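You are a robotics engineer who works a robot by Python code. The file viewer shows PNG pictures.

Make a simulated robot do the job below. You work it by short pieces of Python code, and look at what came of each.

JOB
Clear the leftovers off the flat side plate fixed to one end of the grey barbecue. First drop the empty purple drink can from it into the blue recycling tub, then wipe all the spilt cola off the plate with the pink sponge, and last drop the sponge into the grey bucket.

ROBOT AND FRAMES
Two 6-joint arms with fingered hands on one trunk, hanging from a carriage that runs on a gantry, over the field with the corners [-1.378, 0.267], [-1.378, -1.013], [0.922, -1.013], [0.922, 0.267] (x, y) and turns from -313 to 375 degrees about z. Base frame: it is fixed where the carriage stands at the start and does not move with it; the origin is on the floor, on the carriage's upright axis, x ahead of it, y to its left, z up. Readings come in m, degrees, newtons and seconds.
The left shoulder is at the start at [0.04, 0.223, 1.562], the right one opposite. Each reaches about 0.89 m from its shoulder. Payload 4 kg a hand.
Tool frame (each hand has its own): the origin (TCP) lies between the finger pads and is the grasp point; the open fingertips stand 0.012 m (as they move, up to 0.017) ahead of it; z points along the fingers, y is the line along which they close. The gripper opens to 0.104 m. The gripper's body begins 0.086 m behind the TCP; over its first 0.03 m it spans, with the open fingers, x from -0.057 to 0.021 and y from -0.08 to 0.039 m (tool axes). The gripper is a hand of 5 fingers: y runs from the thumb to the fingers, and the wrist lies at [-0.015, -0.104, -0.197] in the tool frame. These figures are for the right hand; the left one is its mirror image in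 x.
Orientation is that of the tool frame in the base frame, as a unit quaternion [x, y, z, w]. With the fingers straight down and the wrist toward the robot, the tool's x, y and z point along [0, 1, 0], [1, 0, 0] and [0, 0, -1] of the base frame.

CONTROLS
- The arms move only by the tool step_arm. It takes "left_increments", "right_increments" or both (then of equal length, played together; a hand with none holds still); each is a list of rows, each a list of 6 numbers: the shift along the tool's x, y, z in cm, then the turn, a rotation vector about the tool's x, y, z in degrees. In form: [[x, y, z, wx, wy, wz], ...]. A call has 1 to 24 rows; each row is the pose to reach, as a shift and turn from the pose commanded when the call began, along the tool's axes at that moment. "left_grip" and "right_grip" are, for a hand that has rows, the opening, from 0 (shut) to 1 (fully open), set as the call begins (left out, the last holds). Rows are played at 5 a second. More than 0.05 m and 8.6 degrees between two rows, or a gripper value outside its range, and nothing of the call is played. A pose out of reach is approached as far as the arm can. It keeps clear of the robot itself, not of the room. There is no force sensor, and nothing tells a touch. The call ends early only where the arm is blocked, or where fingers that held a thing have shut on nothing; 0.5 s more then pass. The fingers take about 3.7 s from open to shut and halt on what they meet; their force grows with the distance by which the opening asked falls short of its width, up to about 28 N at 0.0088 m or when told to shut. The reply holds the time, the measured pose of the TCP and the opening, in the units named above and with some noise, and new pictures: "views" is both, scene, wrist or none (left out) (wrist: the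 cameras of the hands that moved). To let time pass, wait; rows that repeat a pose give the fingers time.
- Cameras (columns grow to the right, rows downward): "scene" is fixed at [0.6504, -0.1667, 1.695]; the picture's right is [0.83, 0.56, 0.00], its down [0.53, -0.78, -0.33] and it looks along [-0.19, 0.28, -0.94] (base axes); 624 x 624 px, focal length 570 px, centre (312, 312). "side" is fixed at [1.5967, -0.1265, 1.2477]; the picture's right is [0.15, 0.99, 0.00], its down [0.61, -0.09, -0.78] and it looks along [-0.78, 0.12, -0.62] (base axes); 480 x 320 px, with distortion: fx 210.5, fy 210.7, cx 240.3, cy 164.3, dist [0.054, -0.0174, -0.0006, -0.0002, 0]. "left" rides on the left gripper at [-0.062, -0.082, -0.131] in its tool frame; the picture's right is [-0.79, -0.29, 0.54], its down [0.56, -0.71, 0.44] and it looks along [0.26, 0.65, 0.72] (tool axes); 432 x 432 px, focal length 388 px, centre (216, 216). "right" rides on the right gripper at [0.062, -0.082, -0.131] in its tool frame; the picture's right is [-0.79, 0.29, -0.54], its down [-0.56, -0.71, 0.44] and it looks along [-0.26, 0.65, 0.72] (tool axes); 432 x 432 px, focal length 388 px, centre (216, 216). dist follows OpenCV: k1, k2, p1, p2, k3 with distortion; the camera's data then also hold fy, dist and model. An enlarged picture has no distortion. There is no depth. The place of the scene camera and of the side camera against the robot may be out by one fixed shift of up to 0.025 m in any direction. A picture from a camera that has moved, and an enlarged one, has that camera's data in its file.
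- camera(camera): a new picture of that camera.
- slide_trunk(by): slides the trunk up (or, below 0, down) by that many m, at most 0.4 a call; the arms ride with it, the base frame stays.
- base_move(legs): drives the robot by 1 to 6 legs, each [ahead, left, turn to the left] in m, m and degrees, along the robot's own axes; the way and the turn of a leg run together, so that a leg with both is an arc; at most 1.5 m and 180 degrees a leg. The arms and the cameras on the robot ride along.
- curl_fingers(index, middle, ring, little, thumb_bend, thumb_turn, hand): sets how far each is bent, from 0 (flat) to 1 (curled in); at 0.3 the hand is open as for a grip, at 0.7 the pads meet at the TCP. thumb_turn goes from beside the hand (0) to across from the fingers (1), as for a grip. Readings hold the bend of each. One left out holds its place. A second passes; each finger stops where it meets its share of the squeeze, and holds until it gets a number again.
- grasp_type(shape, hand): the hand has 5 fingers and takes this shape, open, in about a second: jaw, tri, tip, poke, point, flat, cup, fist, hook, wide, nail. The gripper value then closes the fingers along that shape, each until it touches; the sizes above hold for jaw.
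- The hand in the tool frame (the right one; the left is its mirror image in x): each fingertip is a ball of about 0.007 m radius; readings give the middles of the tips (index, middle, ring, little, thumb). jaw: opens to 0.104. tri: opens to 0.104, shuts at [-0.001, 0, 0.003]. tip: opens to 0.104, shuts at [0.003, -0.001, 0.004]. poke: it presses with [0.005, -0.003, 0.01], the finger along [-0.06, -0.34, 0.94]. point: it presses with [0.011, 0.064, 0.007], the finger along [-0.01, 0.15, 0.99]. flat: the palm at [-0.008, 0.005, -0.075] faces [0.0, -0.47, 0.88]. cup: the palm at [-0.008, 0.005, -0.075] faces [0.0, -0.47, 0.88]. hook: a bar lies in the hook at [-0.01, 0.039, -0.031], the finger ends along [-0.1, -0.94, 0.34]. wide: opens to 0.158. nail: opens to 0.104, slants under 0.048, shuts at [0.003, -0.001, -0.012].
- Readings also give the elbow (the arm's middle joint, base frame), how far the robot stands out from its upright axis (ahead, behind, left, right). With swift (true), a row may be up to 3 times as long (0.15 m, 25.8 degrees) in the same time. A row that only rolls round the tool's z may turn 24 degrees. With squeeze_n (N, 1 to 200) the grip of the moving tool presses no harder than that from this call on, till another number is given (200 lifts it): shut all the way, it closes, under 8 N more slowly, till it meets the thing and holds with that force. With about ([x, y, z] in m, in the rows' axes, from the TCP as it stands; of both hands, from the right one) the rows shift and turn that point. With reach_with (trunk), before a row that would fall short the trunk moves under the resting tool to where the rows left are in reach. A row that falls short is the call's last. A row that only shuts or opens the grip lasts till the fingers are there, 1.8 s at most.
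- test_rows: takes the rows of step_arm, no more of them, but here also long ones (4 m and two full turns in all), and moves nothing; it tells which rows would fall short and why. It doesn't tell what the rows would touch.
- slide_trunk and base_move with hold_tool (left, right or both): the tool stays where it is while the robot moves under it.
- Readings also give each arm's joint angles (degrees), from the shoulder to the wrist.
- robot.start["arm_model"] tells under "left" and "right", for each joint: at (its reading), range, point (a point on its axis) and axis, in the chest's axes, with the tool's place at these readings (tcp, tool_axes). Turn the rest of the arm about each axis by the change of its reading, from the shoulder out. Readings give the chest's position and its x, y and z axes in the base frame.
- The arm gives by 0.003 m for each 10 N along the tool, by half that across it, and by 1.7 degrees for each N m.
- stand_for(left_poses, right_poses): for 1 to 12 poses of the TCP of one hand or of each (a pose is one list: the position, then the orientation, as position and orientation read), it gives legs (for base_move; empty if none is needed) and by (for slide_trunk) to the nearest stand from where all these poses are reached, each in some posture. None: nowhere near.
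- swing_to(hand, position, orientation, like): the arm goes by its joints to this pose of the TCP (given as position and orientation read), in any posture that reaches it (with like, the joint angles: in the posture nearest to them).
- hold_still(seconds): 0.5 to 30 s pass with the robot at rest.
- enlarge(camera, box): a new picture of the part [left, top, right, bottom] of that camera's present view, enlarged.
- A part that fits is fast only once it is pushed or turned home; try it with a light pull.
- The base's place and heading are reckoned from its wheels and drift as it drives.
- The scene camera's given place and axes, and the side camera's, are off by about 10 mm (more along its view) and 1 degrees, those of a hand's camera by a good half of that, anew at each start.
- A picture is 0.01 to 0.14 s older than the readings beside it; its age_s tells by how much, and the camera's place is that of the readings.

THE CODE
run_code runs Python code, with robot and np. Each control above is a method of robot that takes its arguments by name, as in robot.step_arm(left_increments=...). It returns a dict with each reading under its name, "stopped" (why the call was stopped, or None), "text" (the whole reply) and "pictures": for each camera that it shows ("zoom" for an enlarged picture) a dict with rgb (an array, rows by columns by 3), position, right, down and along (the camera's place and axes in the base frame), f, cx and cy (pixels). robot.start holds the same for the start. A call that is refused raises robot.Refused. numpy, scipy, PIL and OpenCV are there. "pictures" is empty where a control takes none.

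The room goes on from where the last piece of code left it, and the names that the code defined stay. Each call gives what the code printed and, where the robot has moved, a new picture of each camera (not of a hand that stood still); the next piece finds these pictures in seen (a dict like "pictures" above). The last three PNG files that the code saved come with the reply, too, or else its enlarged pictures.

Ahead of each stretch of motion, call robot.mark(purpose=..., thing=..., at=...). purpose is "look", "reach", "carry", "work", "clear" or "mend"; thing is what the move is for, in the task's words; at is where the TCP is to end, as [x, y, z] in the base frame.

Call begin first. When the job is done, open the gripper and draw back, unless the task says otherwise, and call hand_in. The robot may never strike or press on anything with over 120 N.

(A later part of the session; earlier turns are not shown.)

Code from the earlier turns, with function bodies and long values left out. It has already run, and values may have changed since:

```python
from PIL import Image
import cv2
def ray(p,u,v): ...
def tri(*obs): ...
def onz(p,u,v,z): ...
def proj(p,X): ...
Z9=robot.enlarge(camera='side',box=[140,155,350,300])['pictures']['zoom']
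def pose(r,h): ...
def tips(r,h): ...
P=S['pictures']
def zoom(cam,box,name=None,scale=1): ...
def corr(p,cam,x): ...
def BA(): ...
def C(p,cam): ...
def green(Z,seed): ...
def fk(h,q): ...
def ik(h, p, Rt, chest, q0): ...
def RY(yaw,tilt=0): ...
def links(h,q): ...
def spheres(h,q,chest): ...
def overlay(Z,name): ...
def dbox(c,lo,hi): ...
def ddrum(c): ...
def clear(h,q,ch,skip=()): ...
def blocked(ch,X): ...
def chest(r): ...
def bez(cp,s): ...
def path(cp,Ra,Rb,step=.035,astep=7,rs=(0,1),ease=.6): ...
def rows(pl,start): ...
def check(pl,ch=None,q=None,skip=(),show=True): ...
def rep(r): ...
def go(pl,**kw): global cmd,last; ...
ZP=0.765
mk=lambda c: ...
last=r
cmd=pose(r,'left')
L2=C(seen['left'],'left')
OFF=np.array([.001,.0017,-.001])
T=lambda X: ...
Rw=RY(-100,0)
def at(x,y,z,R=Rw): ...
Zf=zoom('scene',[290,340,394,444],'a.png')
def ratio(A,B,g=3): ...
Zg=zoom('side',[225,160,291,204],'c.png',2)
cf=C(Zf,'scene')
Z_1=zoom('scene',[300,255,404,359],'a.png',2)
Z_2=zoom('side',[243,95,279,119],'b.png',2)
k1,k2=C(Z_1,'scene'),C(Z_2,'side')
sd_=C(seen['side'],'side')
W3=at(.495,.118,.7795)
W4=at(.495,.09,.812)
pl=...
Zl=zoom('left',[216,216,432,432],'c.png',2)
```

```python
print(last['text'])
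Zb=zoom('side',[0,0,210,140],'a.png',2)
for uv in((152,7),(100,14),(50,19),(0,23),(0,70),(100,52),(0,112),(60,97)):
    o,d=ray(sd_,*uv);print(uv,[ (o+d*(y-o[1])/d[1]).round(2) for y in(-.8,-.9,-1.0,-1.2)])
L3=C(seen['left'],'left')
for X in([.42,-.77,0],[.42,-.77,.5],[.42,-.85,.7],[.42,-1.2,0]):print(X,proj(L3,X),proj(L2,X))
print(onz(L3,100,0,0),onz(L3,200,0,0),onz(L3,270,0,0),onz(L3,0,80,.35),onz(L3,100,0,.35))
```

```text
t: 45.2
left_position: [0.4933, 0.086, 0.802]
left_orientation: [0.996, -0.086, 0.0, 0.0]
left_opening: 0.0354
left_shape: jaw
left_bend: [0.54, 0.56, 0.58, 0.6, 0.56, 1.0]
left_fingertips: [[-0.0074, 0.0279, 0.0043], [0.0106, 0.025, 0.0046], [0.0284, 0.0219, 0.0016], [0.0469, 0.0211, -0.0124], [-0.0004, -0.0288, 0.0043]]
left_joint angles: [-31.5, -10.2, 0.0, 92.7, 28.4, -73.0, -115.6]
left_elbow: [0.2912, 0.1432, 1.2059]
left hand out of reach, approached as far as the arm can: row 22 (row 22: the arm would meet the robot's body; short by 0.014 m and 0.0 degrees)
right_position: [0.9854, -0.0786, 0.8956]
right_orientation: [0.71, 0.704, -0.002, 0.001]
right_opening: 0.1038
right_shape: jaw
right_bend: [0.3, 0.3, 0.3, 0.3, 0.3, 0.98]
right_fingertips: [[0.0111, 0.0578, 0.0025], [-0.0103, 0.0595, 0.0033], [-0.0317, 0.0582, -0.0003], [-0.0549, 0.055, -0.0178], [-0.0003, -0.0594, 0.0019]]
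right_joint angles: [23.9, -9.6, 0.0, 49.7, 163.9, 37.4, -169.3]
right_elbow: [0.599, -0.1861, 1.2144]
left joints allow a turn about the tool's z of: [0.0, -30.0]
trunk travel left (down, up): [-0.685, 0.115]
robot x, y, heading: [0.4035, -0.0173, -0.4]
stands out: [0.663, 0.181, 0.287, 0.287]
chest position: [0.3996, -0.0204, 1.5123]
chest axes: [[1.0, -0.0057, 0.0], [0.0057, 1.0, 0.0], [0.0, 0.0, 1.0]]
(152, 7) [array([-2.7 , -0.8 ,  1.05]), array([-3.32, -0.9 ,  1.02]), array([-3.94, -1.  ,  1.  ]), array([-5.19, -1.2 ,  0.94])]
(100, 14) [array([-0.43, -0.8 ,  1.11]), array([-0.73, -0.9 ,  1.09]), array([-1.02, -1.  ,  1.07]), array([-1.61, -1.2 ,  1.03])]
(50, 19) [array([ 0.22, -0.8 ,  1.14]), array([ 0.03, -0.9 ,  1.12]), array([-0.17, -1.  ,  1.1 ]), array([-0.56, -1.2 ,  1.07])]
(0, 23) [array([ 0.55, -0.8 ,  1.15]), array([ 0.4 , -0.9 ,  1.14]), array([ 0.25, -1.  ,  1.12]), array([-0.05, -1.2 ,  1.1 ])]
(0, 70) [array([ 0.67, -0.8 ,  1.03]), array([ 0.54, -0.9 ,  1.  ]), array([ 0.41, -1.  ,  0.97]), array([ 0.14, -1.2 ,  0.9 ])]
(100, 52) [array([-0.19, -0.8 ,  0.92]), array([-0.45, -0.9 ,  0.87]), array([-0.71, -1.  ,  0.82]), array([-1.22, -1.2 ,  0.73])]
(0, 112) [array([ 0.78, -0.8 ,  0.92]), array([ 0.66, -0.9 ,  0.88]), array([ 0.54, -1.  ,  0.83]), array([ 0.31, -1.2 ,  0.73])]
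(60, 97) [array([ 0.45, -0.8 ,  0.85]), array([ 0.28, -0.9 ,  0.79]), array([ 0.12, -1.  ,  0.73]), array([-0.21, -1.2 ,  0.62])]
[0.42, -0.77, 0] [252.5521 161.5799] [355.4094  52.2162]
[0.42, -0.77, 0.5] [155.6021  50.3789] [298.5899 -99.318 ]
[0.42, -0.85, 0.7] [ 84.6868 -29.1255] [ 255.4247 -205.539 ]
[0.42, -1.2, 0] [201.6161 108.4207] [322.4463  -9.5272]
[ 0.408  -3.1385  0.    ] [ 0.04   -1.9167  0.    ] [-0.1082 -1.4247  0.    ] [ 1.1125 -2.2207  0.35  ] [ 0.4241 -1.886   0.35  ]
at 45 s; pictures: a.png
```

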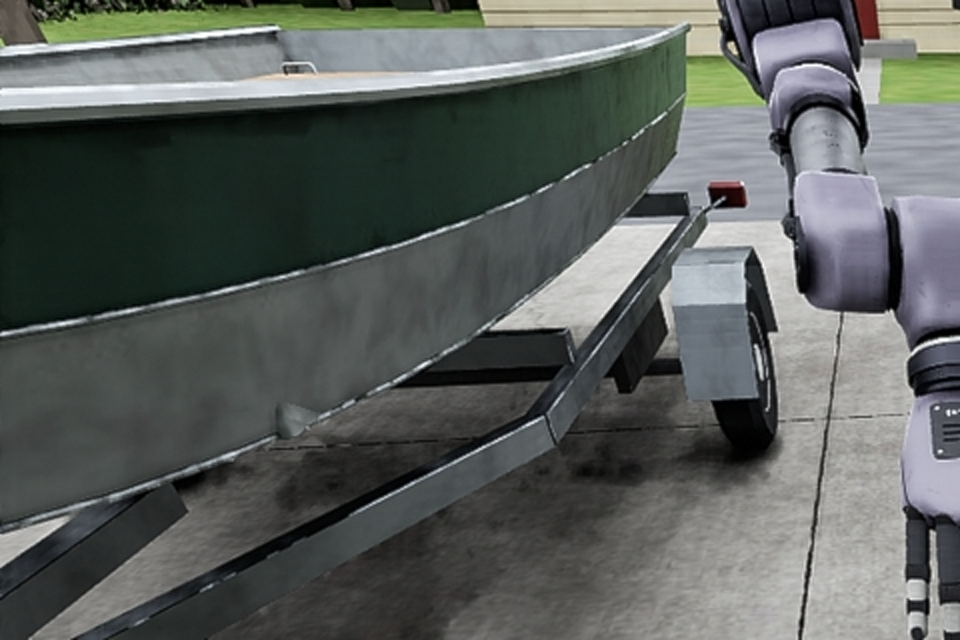

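```python
robot.mark(purpose='carry',thing='pink sponge',at=[.474,-.376,.40])
r=robot.base_move(legs=[[-.016,-.462,0]]);last=r;rep(r)
Zr=zoom('scene',[245,175,485,415],'a.png',2);Z_5=zoom('scene',[300,255,404,359],'b.png',2);Zs=zoom('side',[232,76,312,130],'c.png',2)
```

```text
{'stopped': None, 't': 48.3, 'left_position': [0.4743, -0.3736, 0.8002], 'left_orientation': [0.996, -0.09, 0.0, 0.0], 'left_opening': 0.0375, 'left_bend': [0.53, 0.56, 0.58, 0.6, 0.55, 1.0], 'left_fingertips': [[-0.0074, 0.0279, 0.0043], [0.0097, 0.0266, 0.0045], [0.0284, 0.0219, 0.0016], [0.0469, 0.0211, -0.0124], [-0.0009, -0.0304, 0.0045]], 'left_joint angles': [-31.5, -10.1, 0.0, 92.7, 28.5, -73.0, -115.6], 'right_position': [0.9633, -0.5429, 0.8958], 'robot x, y, heading': [0.3803, -0.4843, -0.9], 'chest position': [0.3776, -0.48, 1.5124]}
at 48 s; pictures: scene, right, left, side, a.png, b.png, c.png
```

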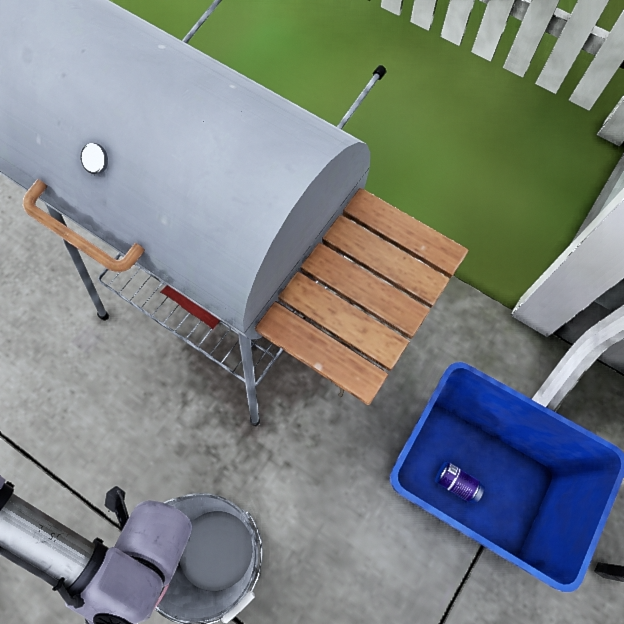

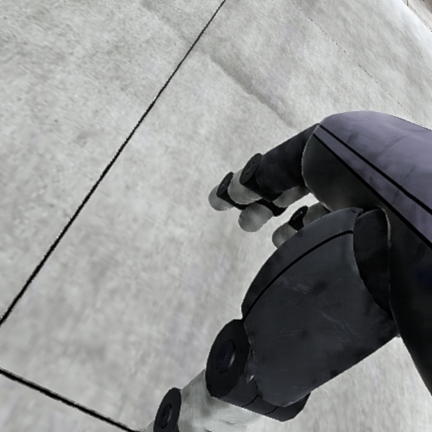

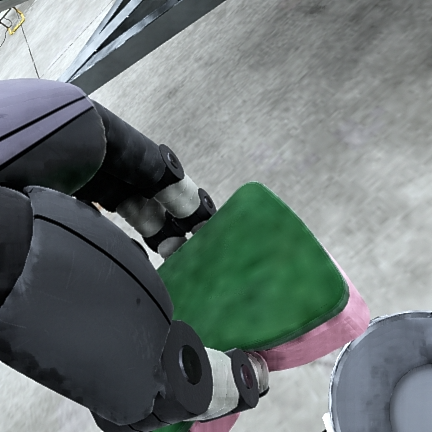

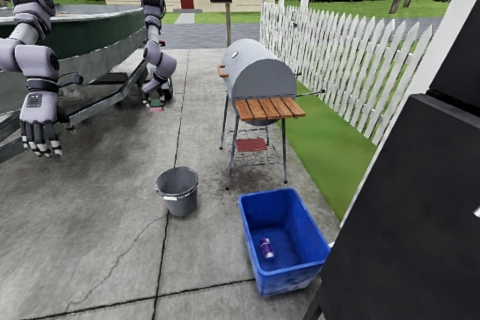

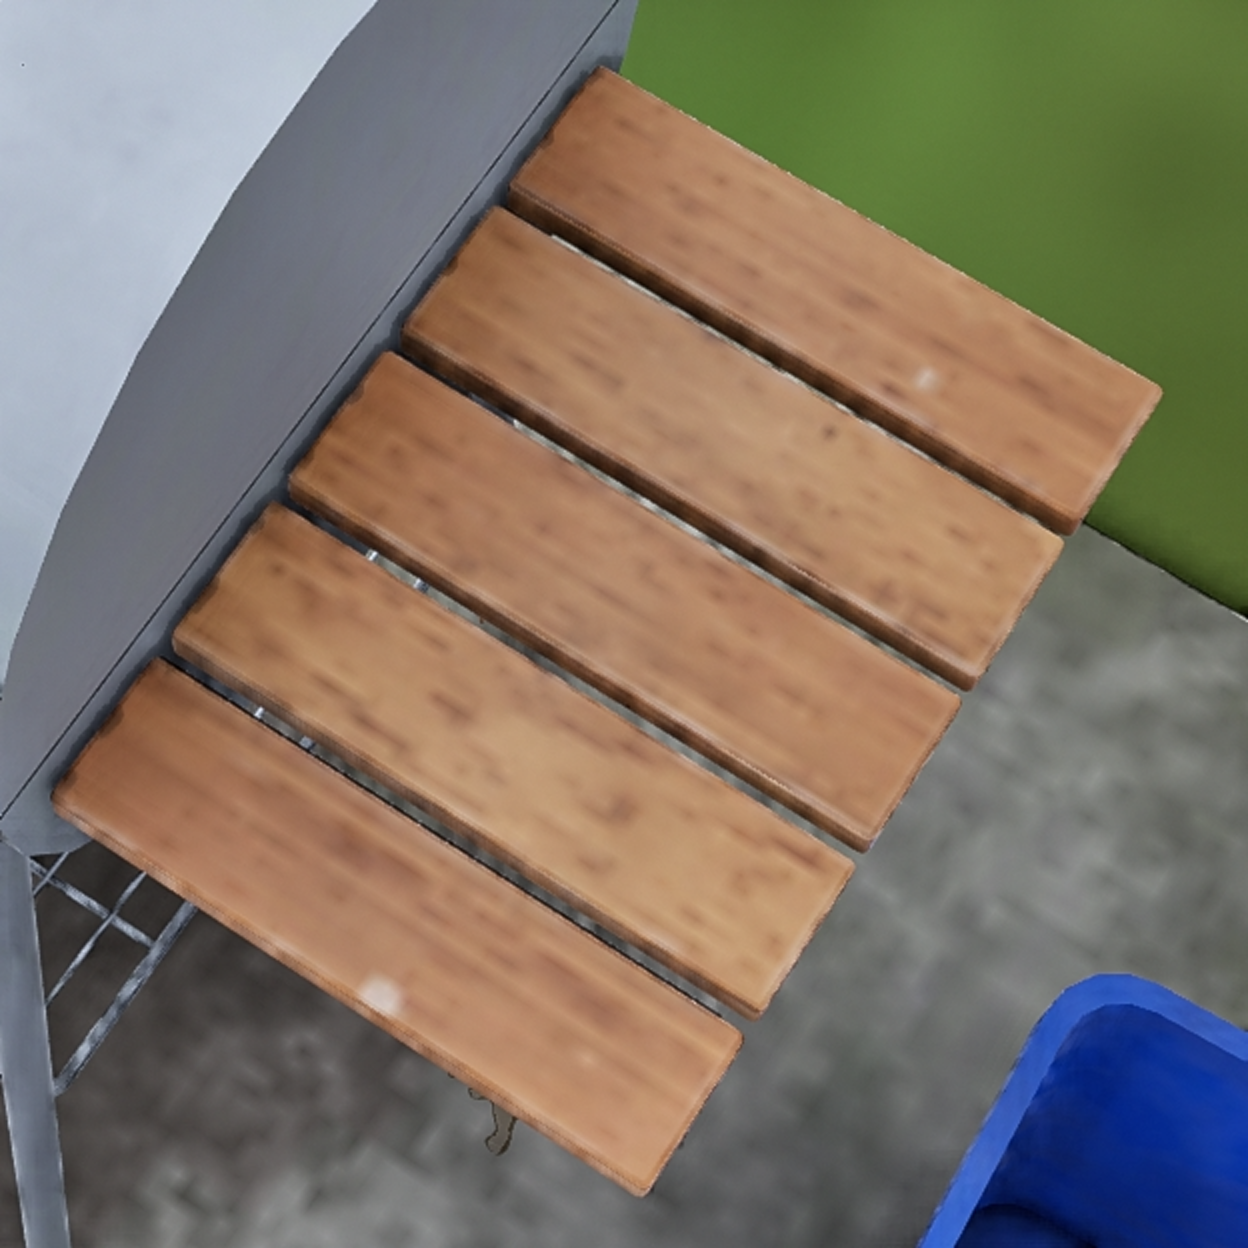

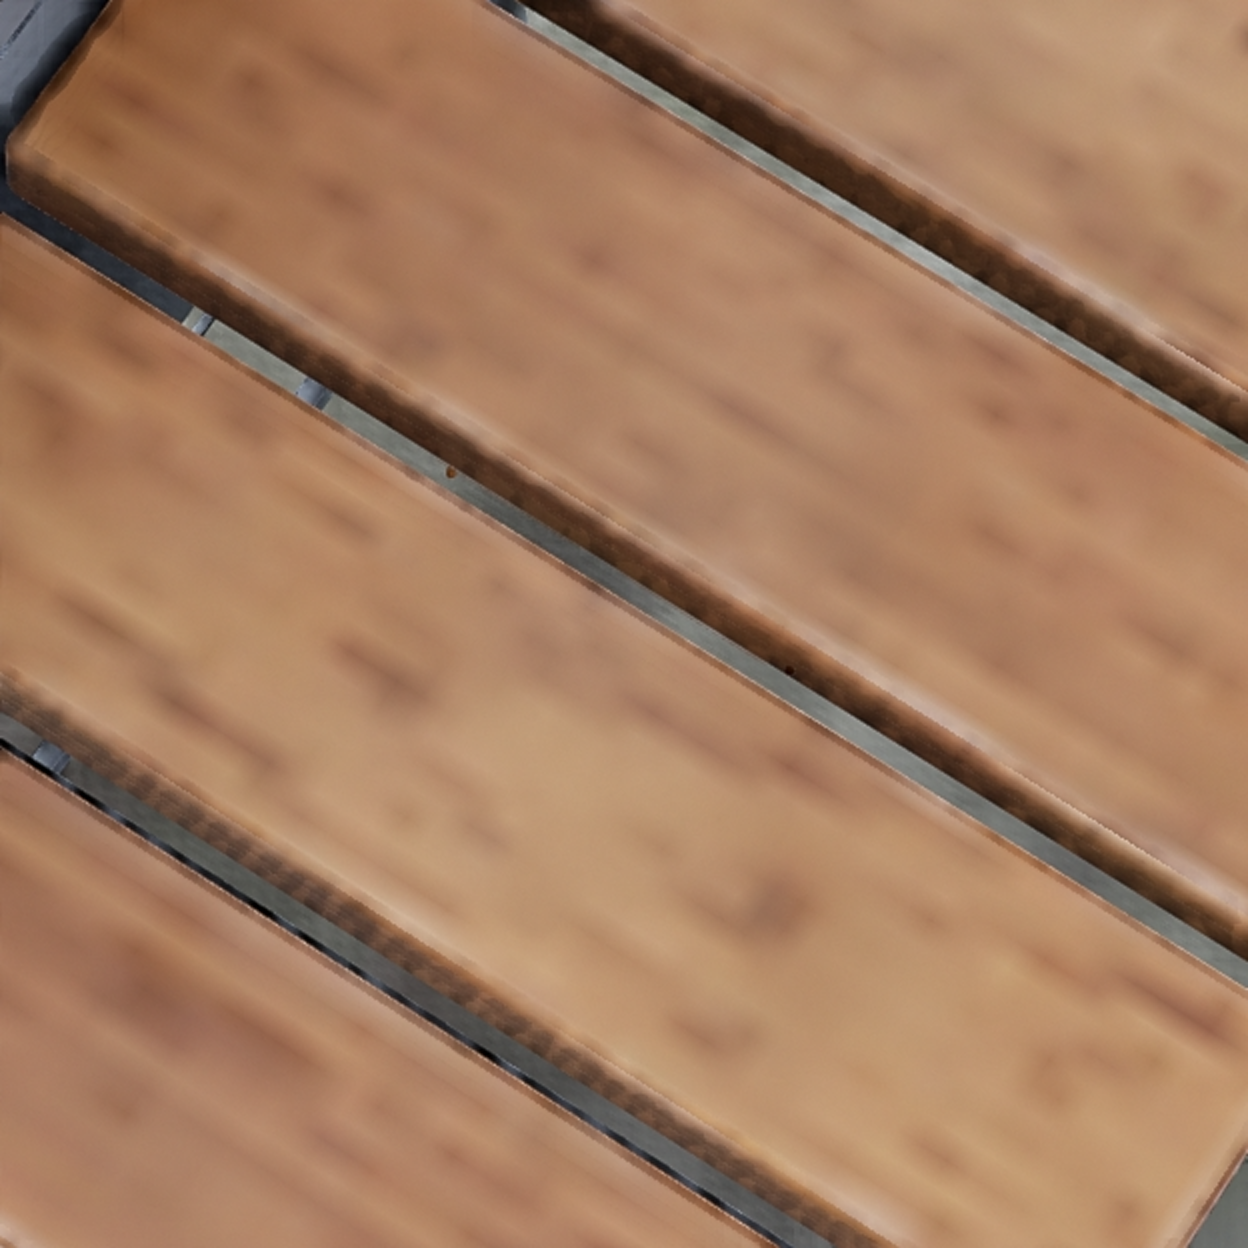

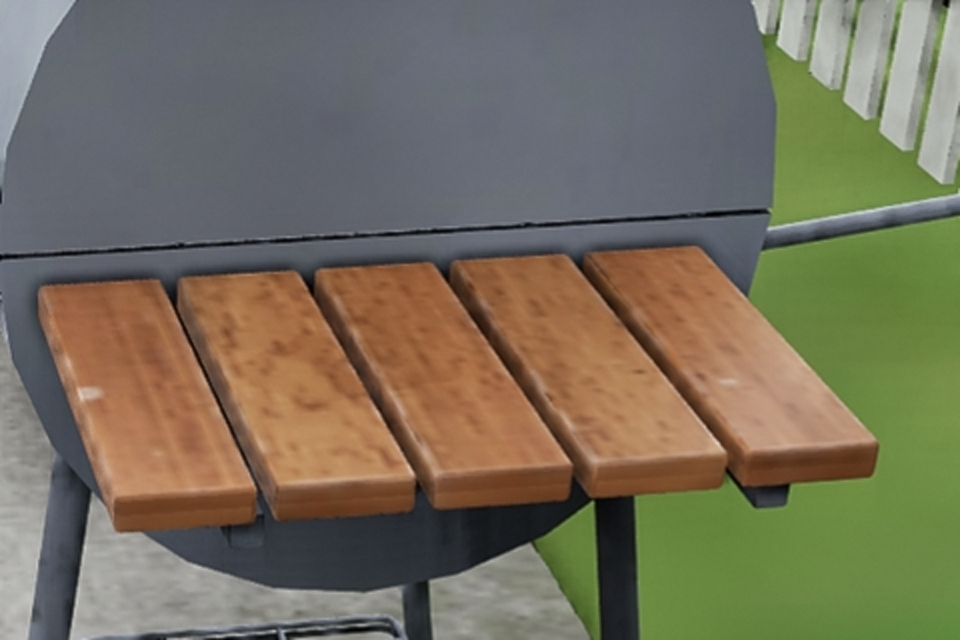

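```python
ch=chest(last);ch[2]-=.4
print(clear('left',last['left_joint angles'],ch),clear('right',last['right_joint angles'],ch))
robot.mark(purpose='carry',thing='pink sponge',at=[.474,-.374,.40])
r=robot.slide_trunk(by=-.40);last=r;rep(r);cmd=pose(r,'left')
Zk=zoom('side',[120,130,240,220],'a.png',2);Zm=zoom('scene',[110,454,280,624],'b.png')
```

```text
(np.float64(0.201), 'upper', 'handle') (np.float64(0.542), 'cam', 'tub')
{'stopped': None, 't': 53.8, 'left_position': [0.4731, -0.3748, 0.4013], 'left_orientation': [0.996, -0.09, 0.0, 0.001], 'left_opening': 0.0378, 'left_bend': [0.54, 0.55, 0.58, 0.6, 0.54, 1.0], 'left_fingertips': [[-0.008, 0.0282, 0.0034], [0.0097, 0.0266, 0.0045], [0.0284, 0.0219, 0.0016], [0.0469, 0.0211, -0.0124], [-0.0009, -0.0304, 0.0045]], 'left_joint angles': [-31.5, -10.1, 0.0, 92.6, 28.5, -73.0, -115.6], 'right_position': [0.9637, -0.5421, 0.4967], 'robot x, y, heading': [0.3803, -0.4846, -0.9], 'chest position': [0.3773, -0.4808, 1.1127]}
at 54 s; pictures: scene, right, left, side, a.png, b.png
```

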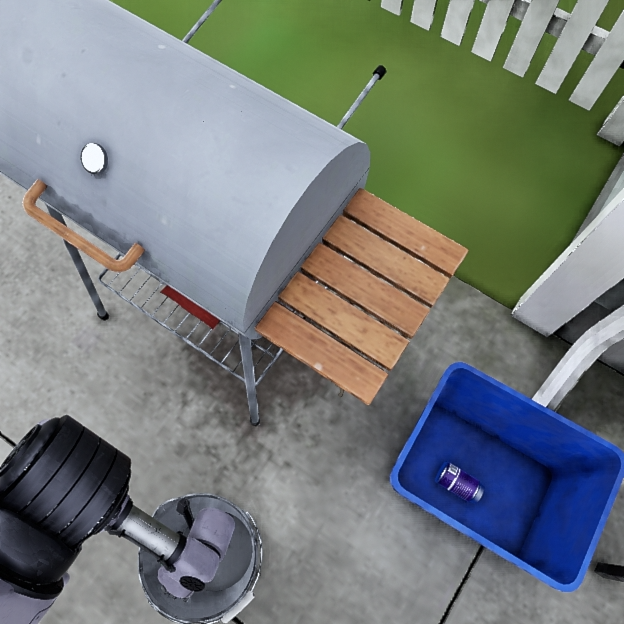

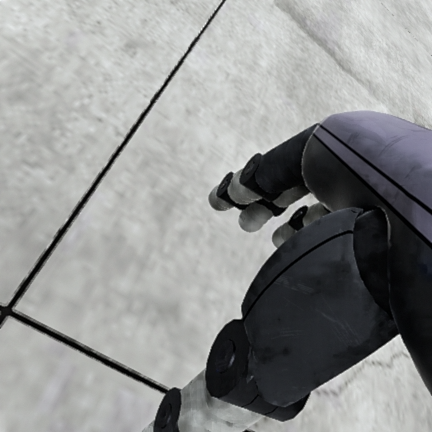

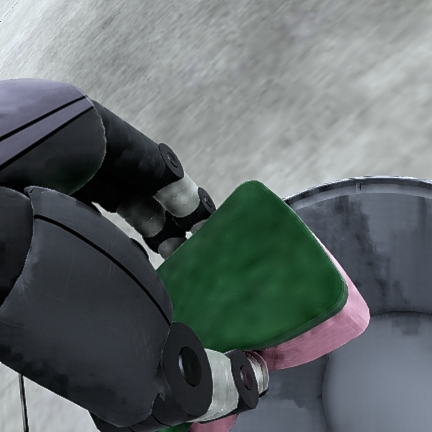

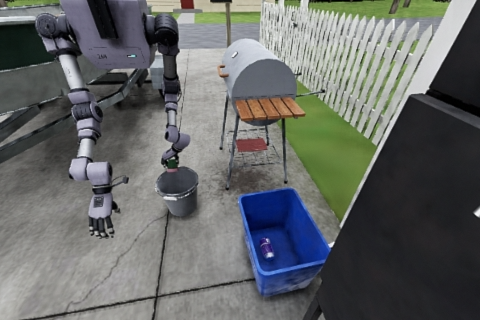

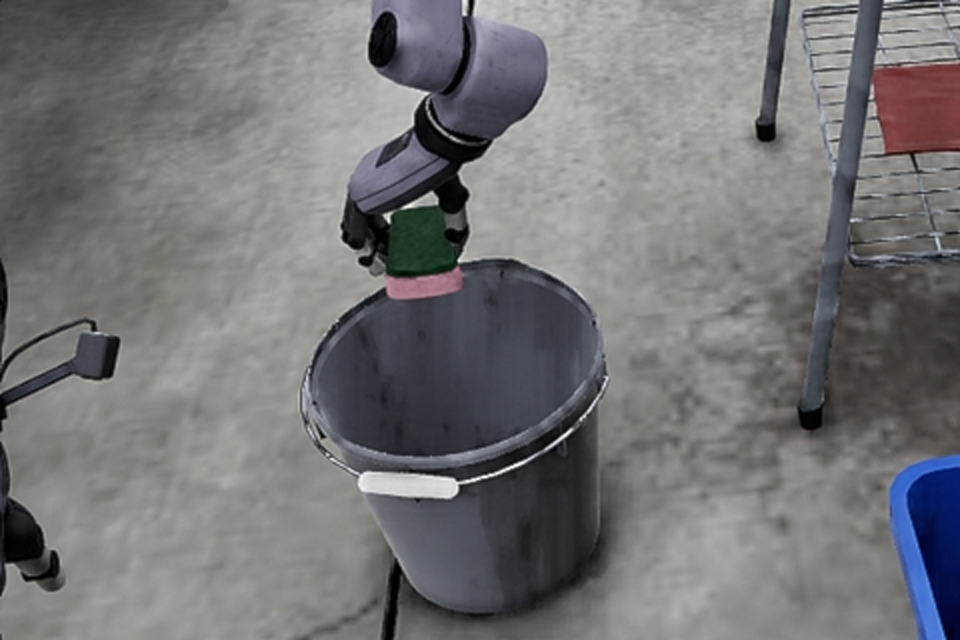

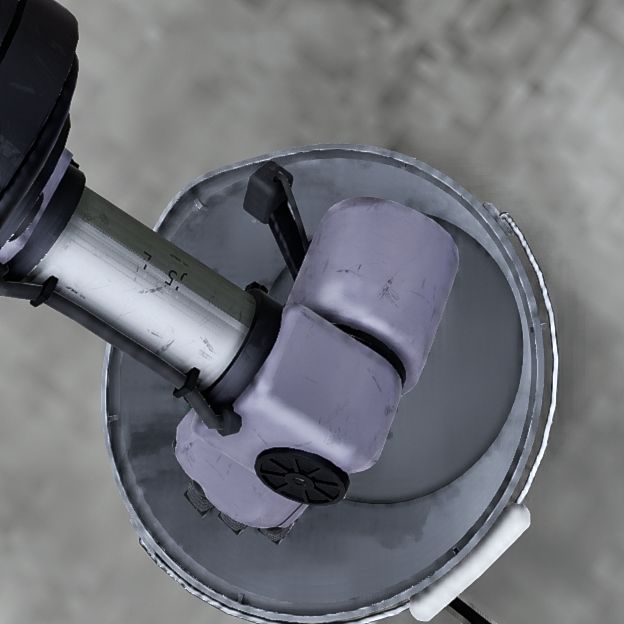

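```python
robot.mark(purpose='clear',thing='pink sponge',at=[.473,-.375,.40])
r=go([cmd],left_grip=1.0)
Zk=zoom('side',[120,130,240,220],'a.png',2)
```

```text
{'stopped': None, 't': 55.4, 'left_position': [0.4733, -0.3747, 0.401], 'left_orientation': [0.996, -0.09, 0.0, 0.0], 'left_opening': 0.0981, 'left_bend': [0.32, 0.3, 0.3, 0.32, 0.33, 0.97], 'left_fingertips': [[-0.0109, 0.054, 0.0033], [0.0107, 0.0588, 0.0044], [0.0314, 0.0588, -0.0001], [0.0544, 0.053, -0.0168], [-0.0004, -0.0601, 0.0027]], 'left_joint angles': [-31.4, -10.1, 0.0, 92.6, 28.5, -72.9, -115.6], 'right_position': [0.9637, -0.5423, 0.4964], 'robot x, y, heading': [0.3803, -0.4846, -0.9], 'chest position': [0.3774, -0.4808, 1.1126]}
err [ 0.0002  0.0001 -0.0003] [ 0.1141 -0.0103  0.    ]
at 55 s; pictures: scene, left, side, a.png
```

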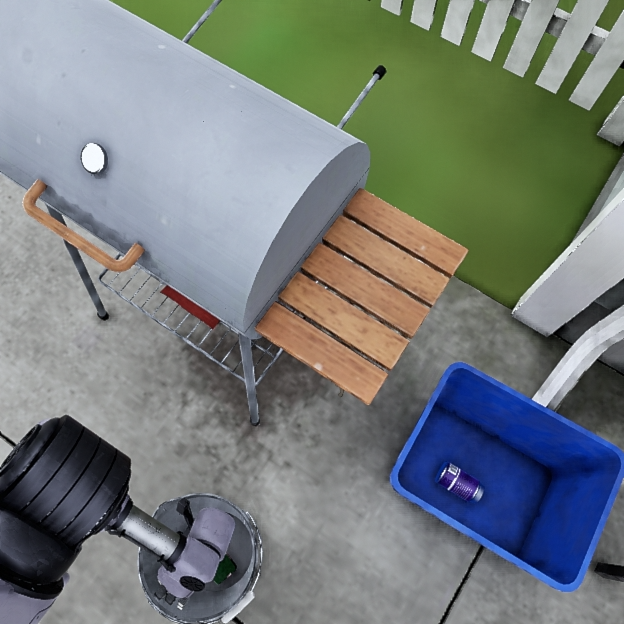

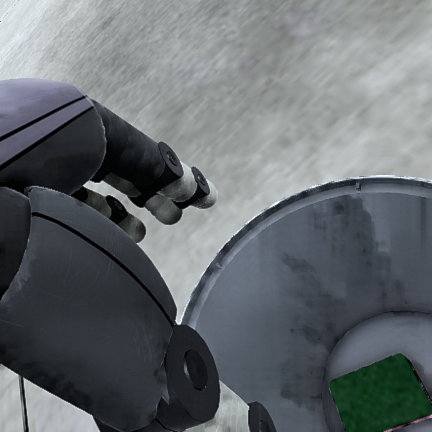

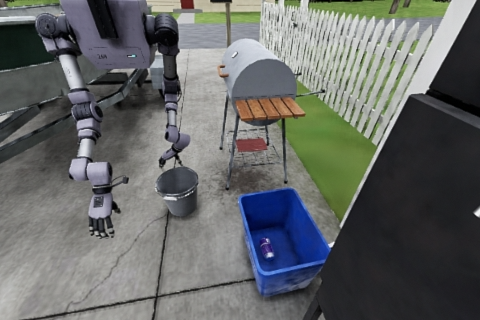

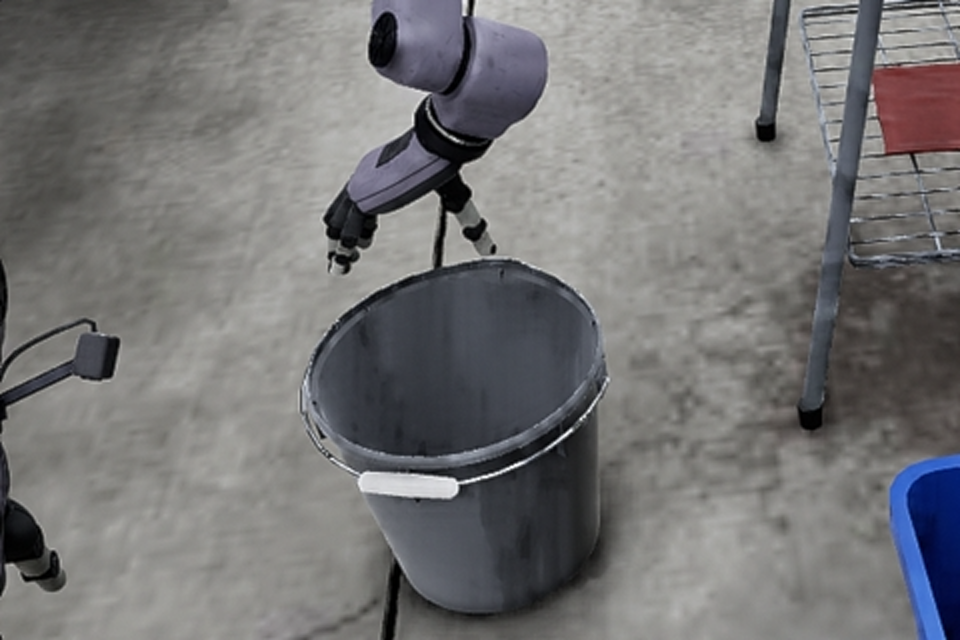

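```python
robot.mark(purpose='clear',thing='pink sponge',at=[.473,-.375,.65])
r=robot.slide_trunk(by=.25);last=r;rep(r)
zoom('scene',[110,454,280,624],'a.png');zoom('scene',[245,175,485,415],'b.png');_=zoom('side',[232,76,312,130],'c.png',2)
```

```text
{'stopped': None, 't': 59.0, 'left_position': [0.4739, -0.3732, 0.6507], 'left_orientation': [0.996, -0.09, 0.0, 0.0], 'left_opening': 0.0981, 'left_bend': [0.32, 0.3, 0.3, 0.32, 0.33, 0.97], 'left_fingertips': [[-0.0109, 0.054, 0.0033], [0.0107, 0.0588, 0.0044], [0.0314, 0.0588, -0.0001], [0.0544, 0.053, -0.0168], [-0.0004, -0.0601, 0.0027]], 'left_joint angles': [-31.4, -10.1, 0.0, 92.6, 28.5, -73.0, -115.6], 'right_position': [0.9642, -0.5433, 0.7453], 'robot x, y, heading': [0.3803, -0.4846, -0.9], 'chest position': [0.3782, -0.4799, 1.3605]}
at 59 s; pictures: scene, right, left, side, a.png, b.png, c.png
```

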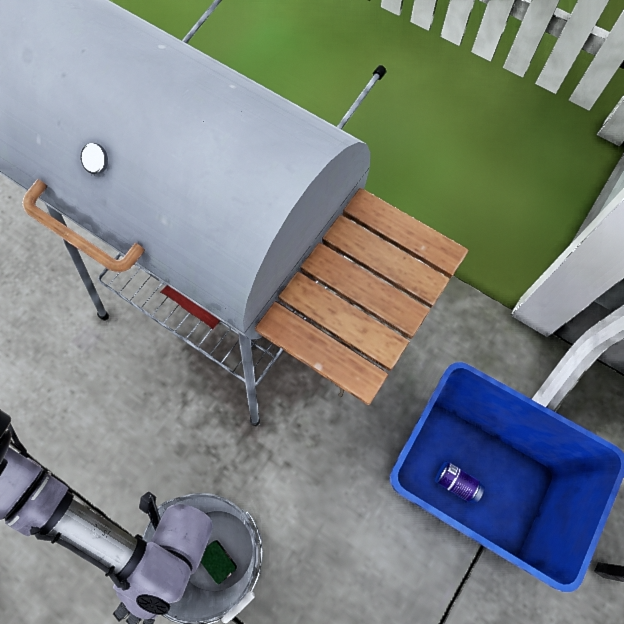

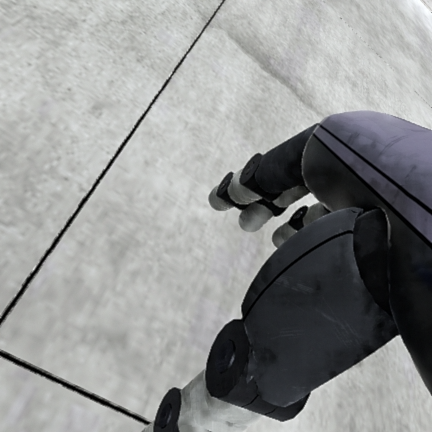

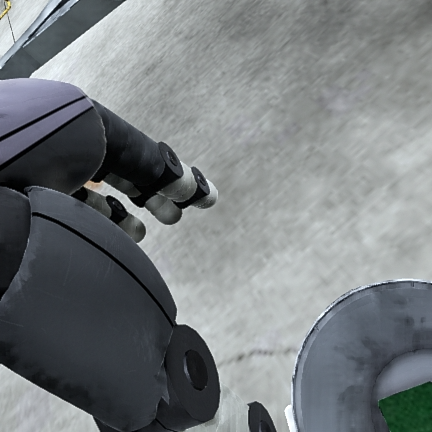

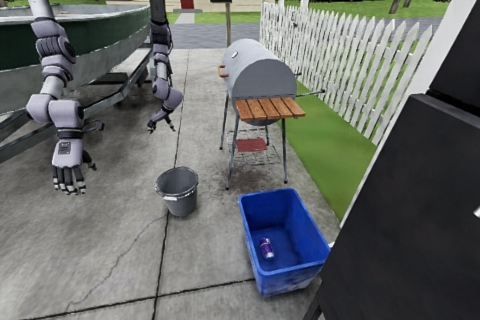

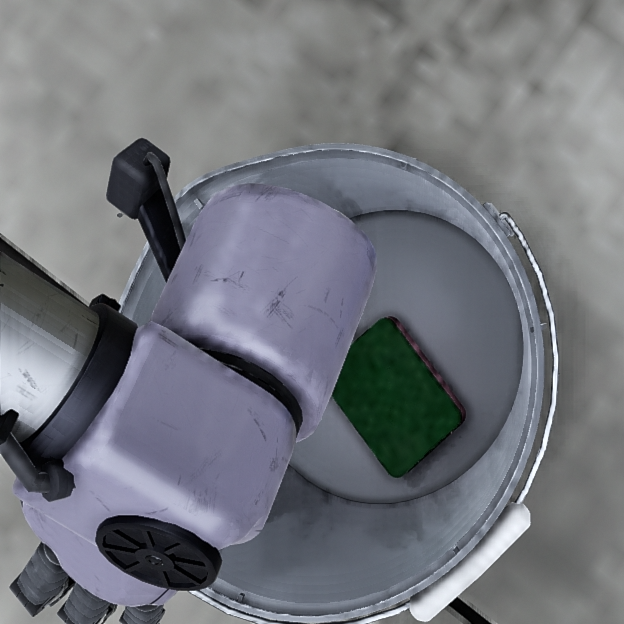

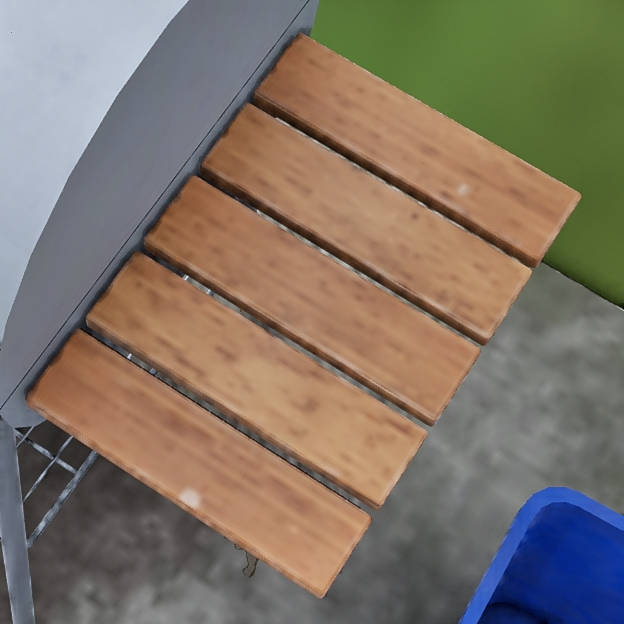

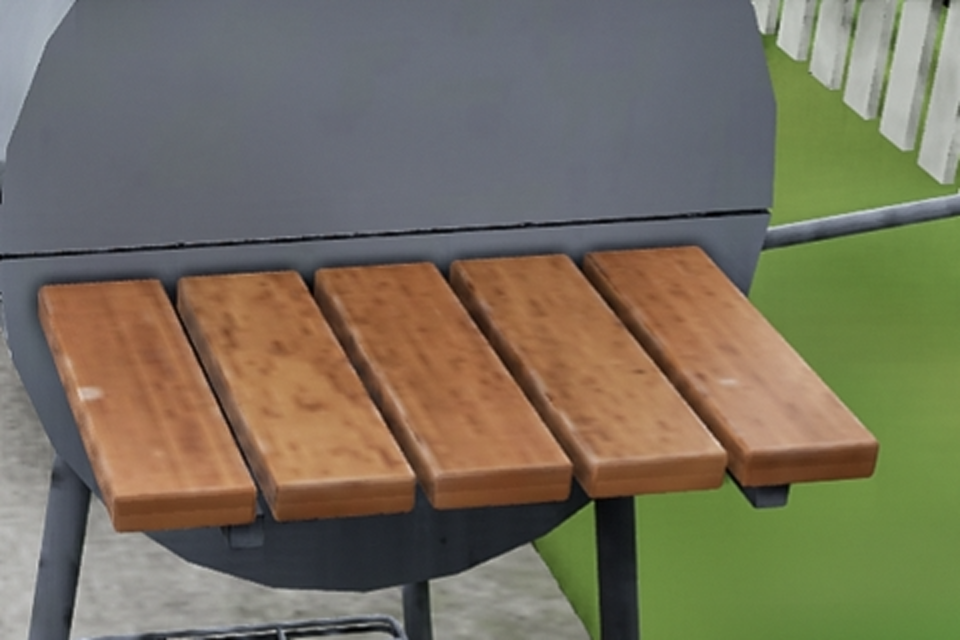

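Request:
hand_in()

```text
Handed in.
```

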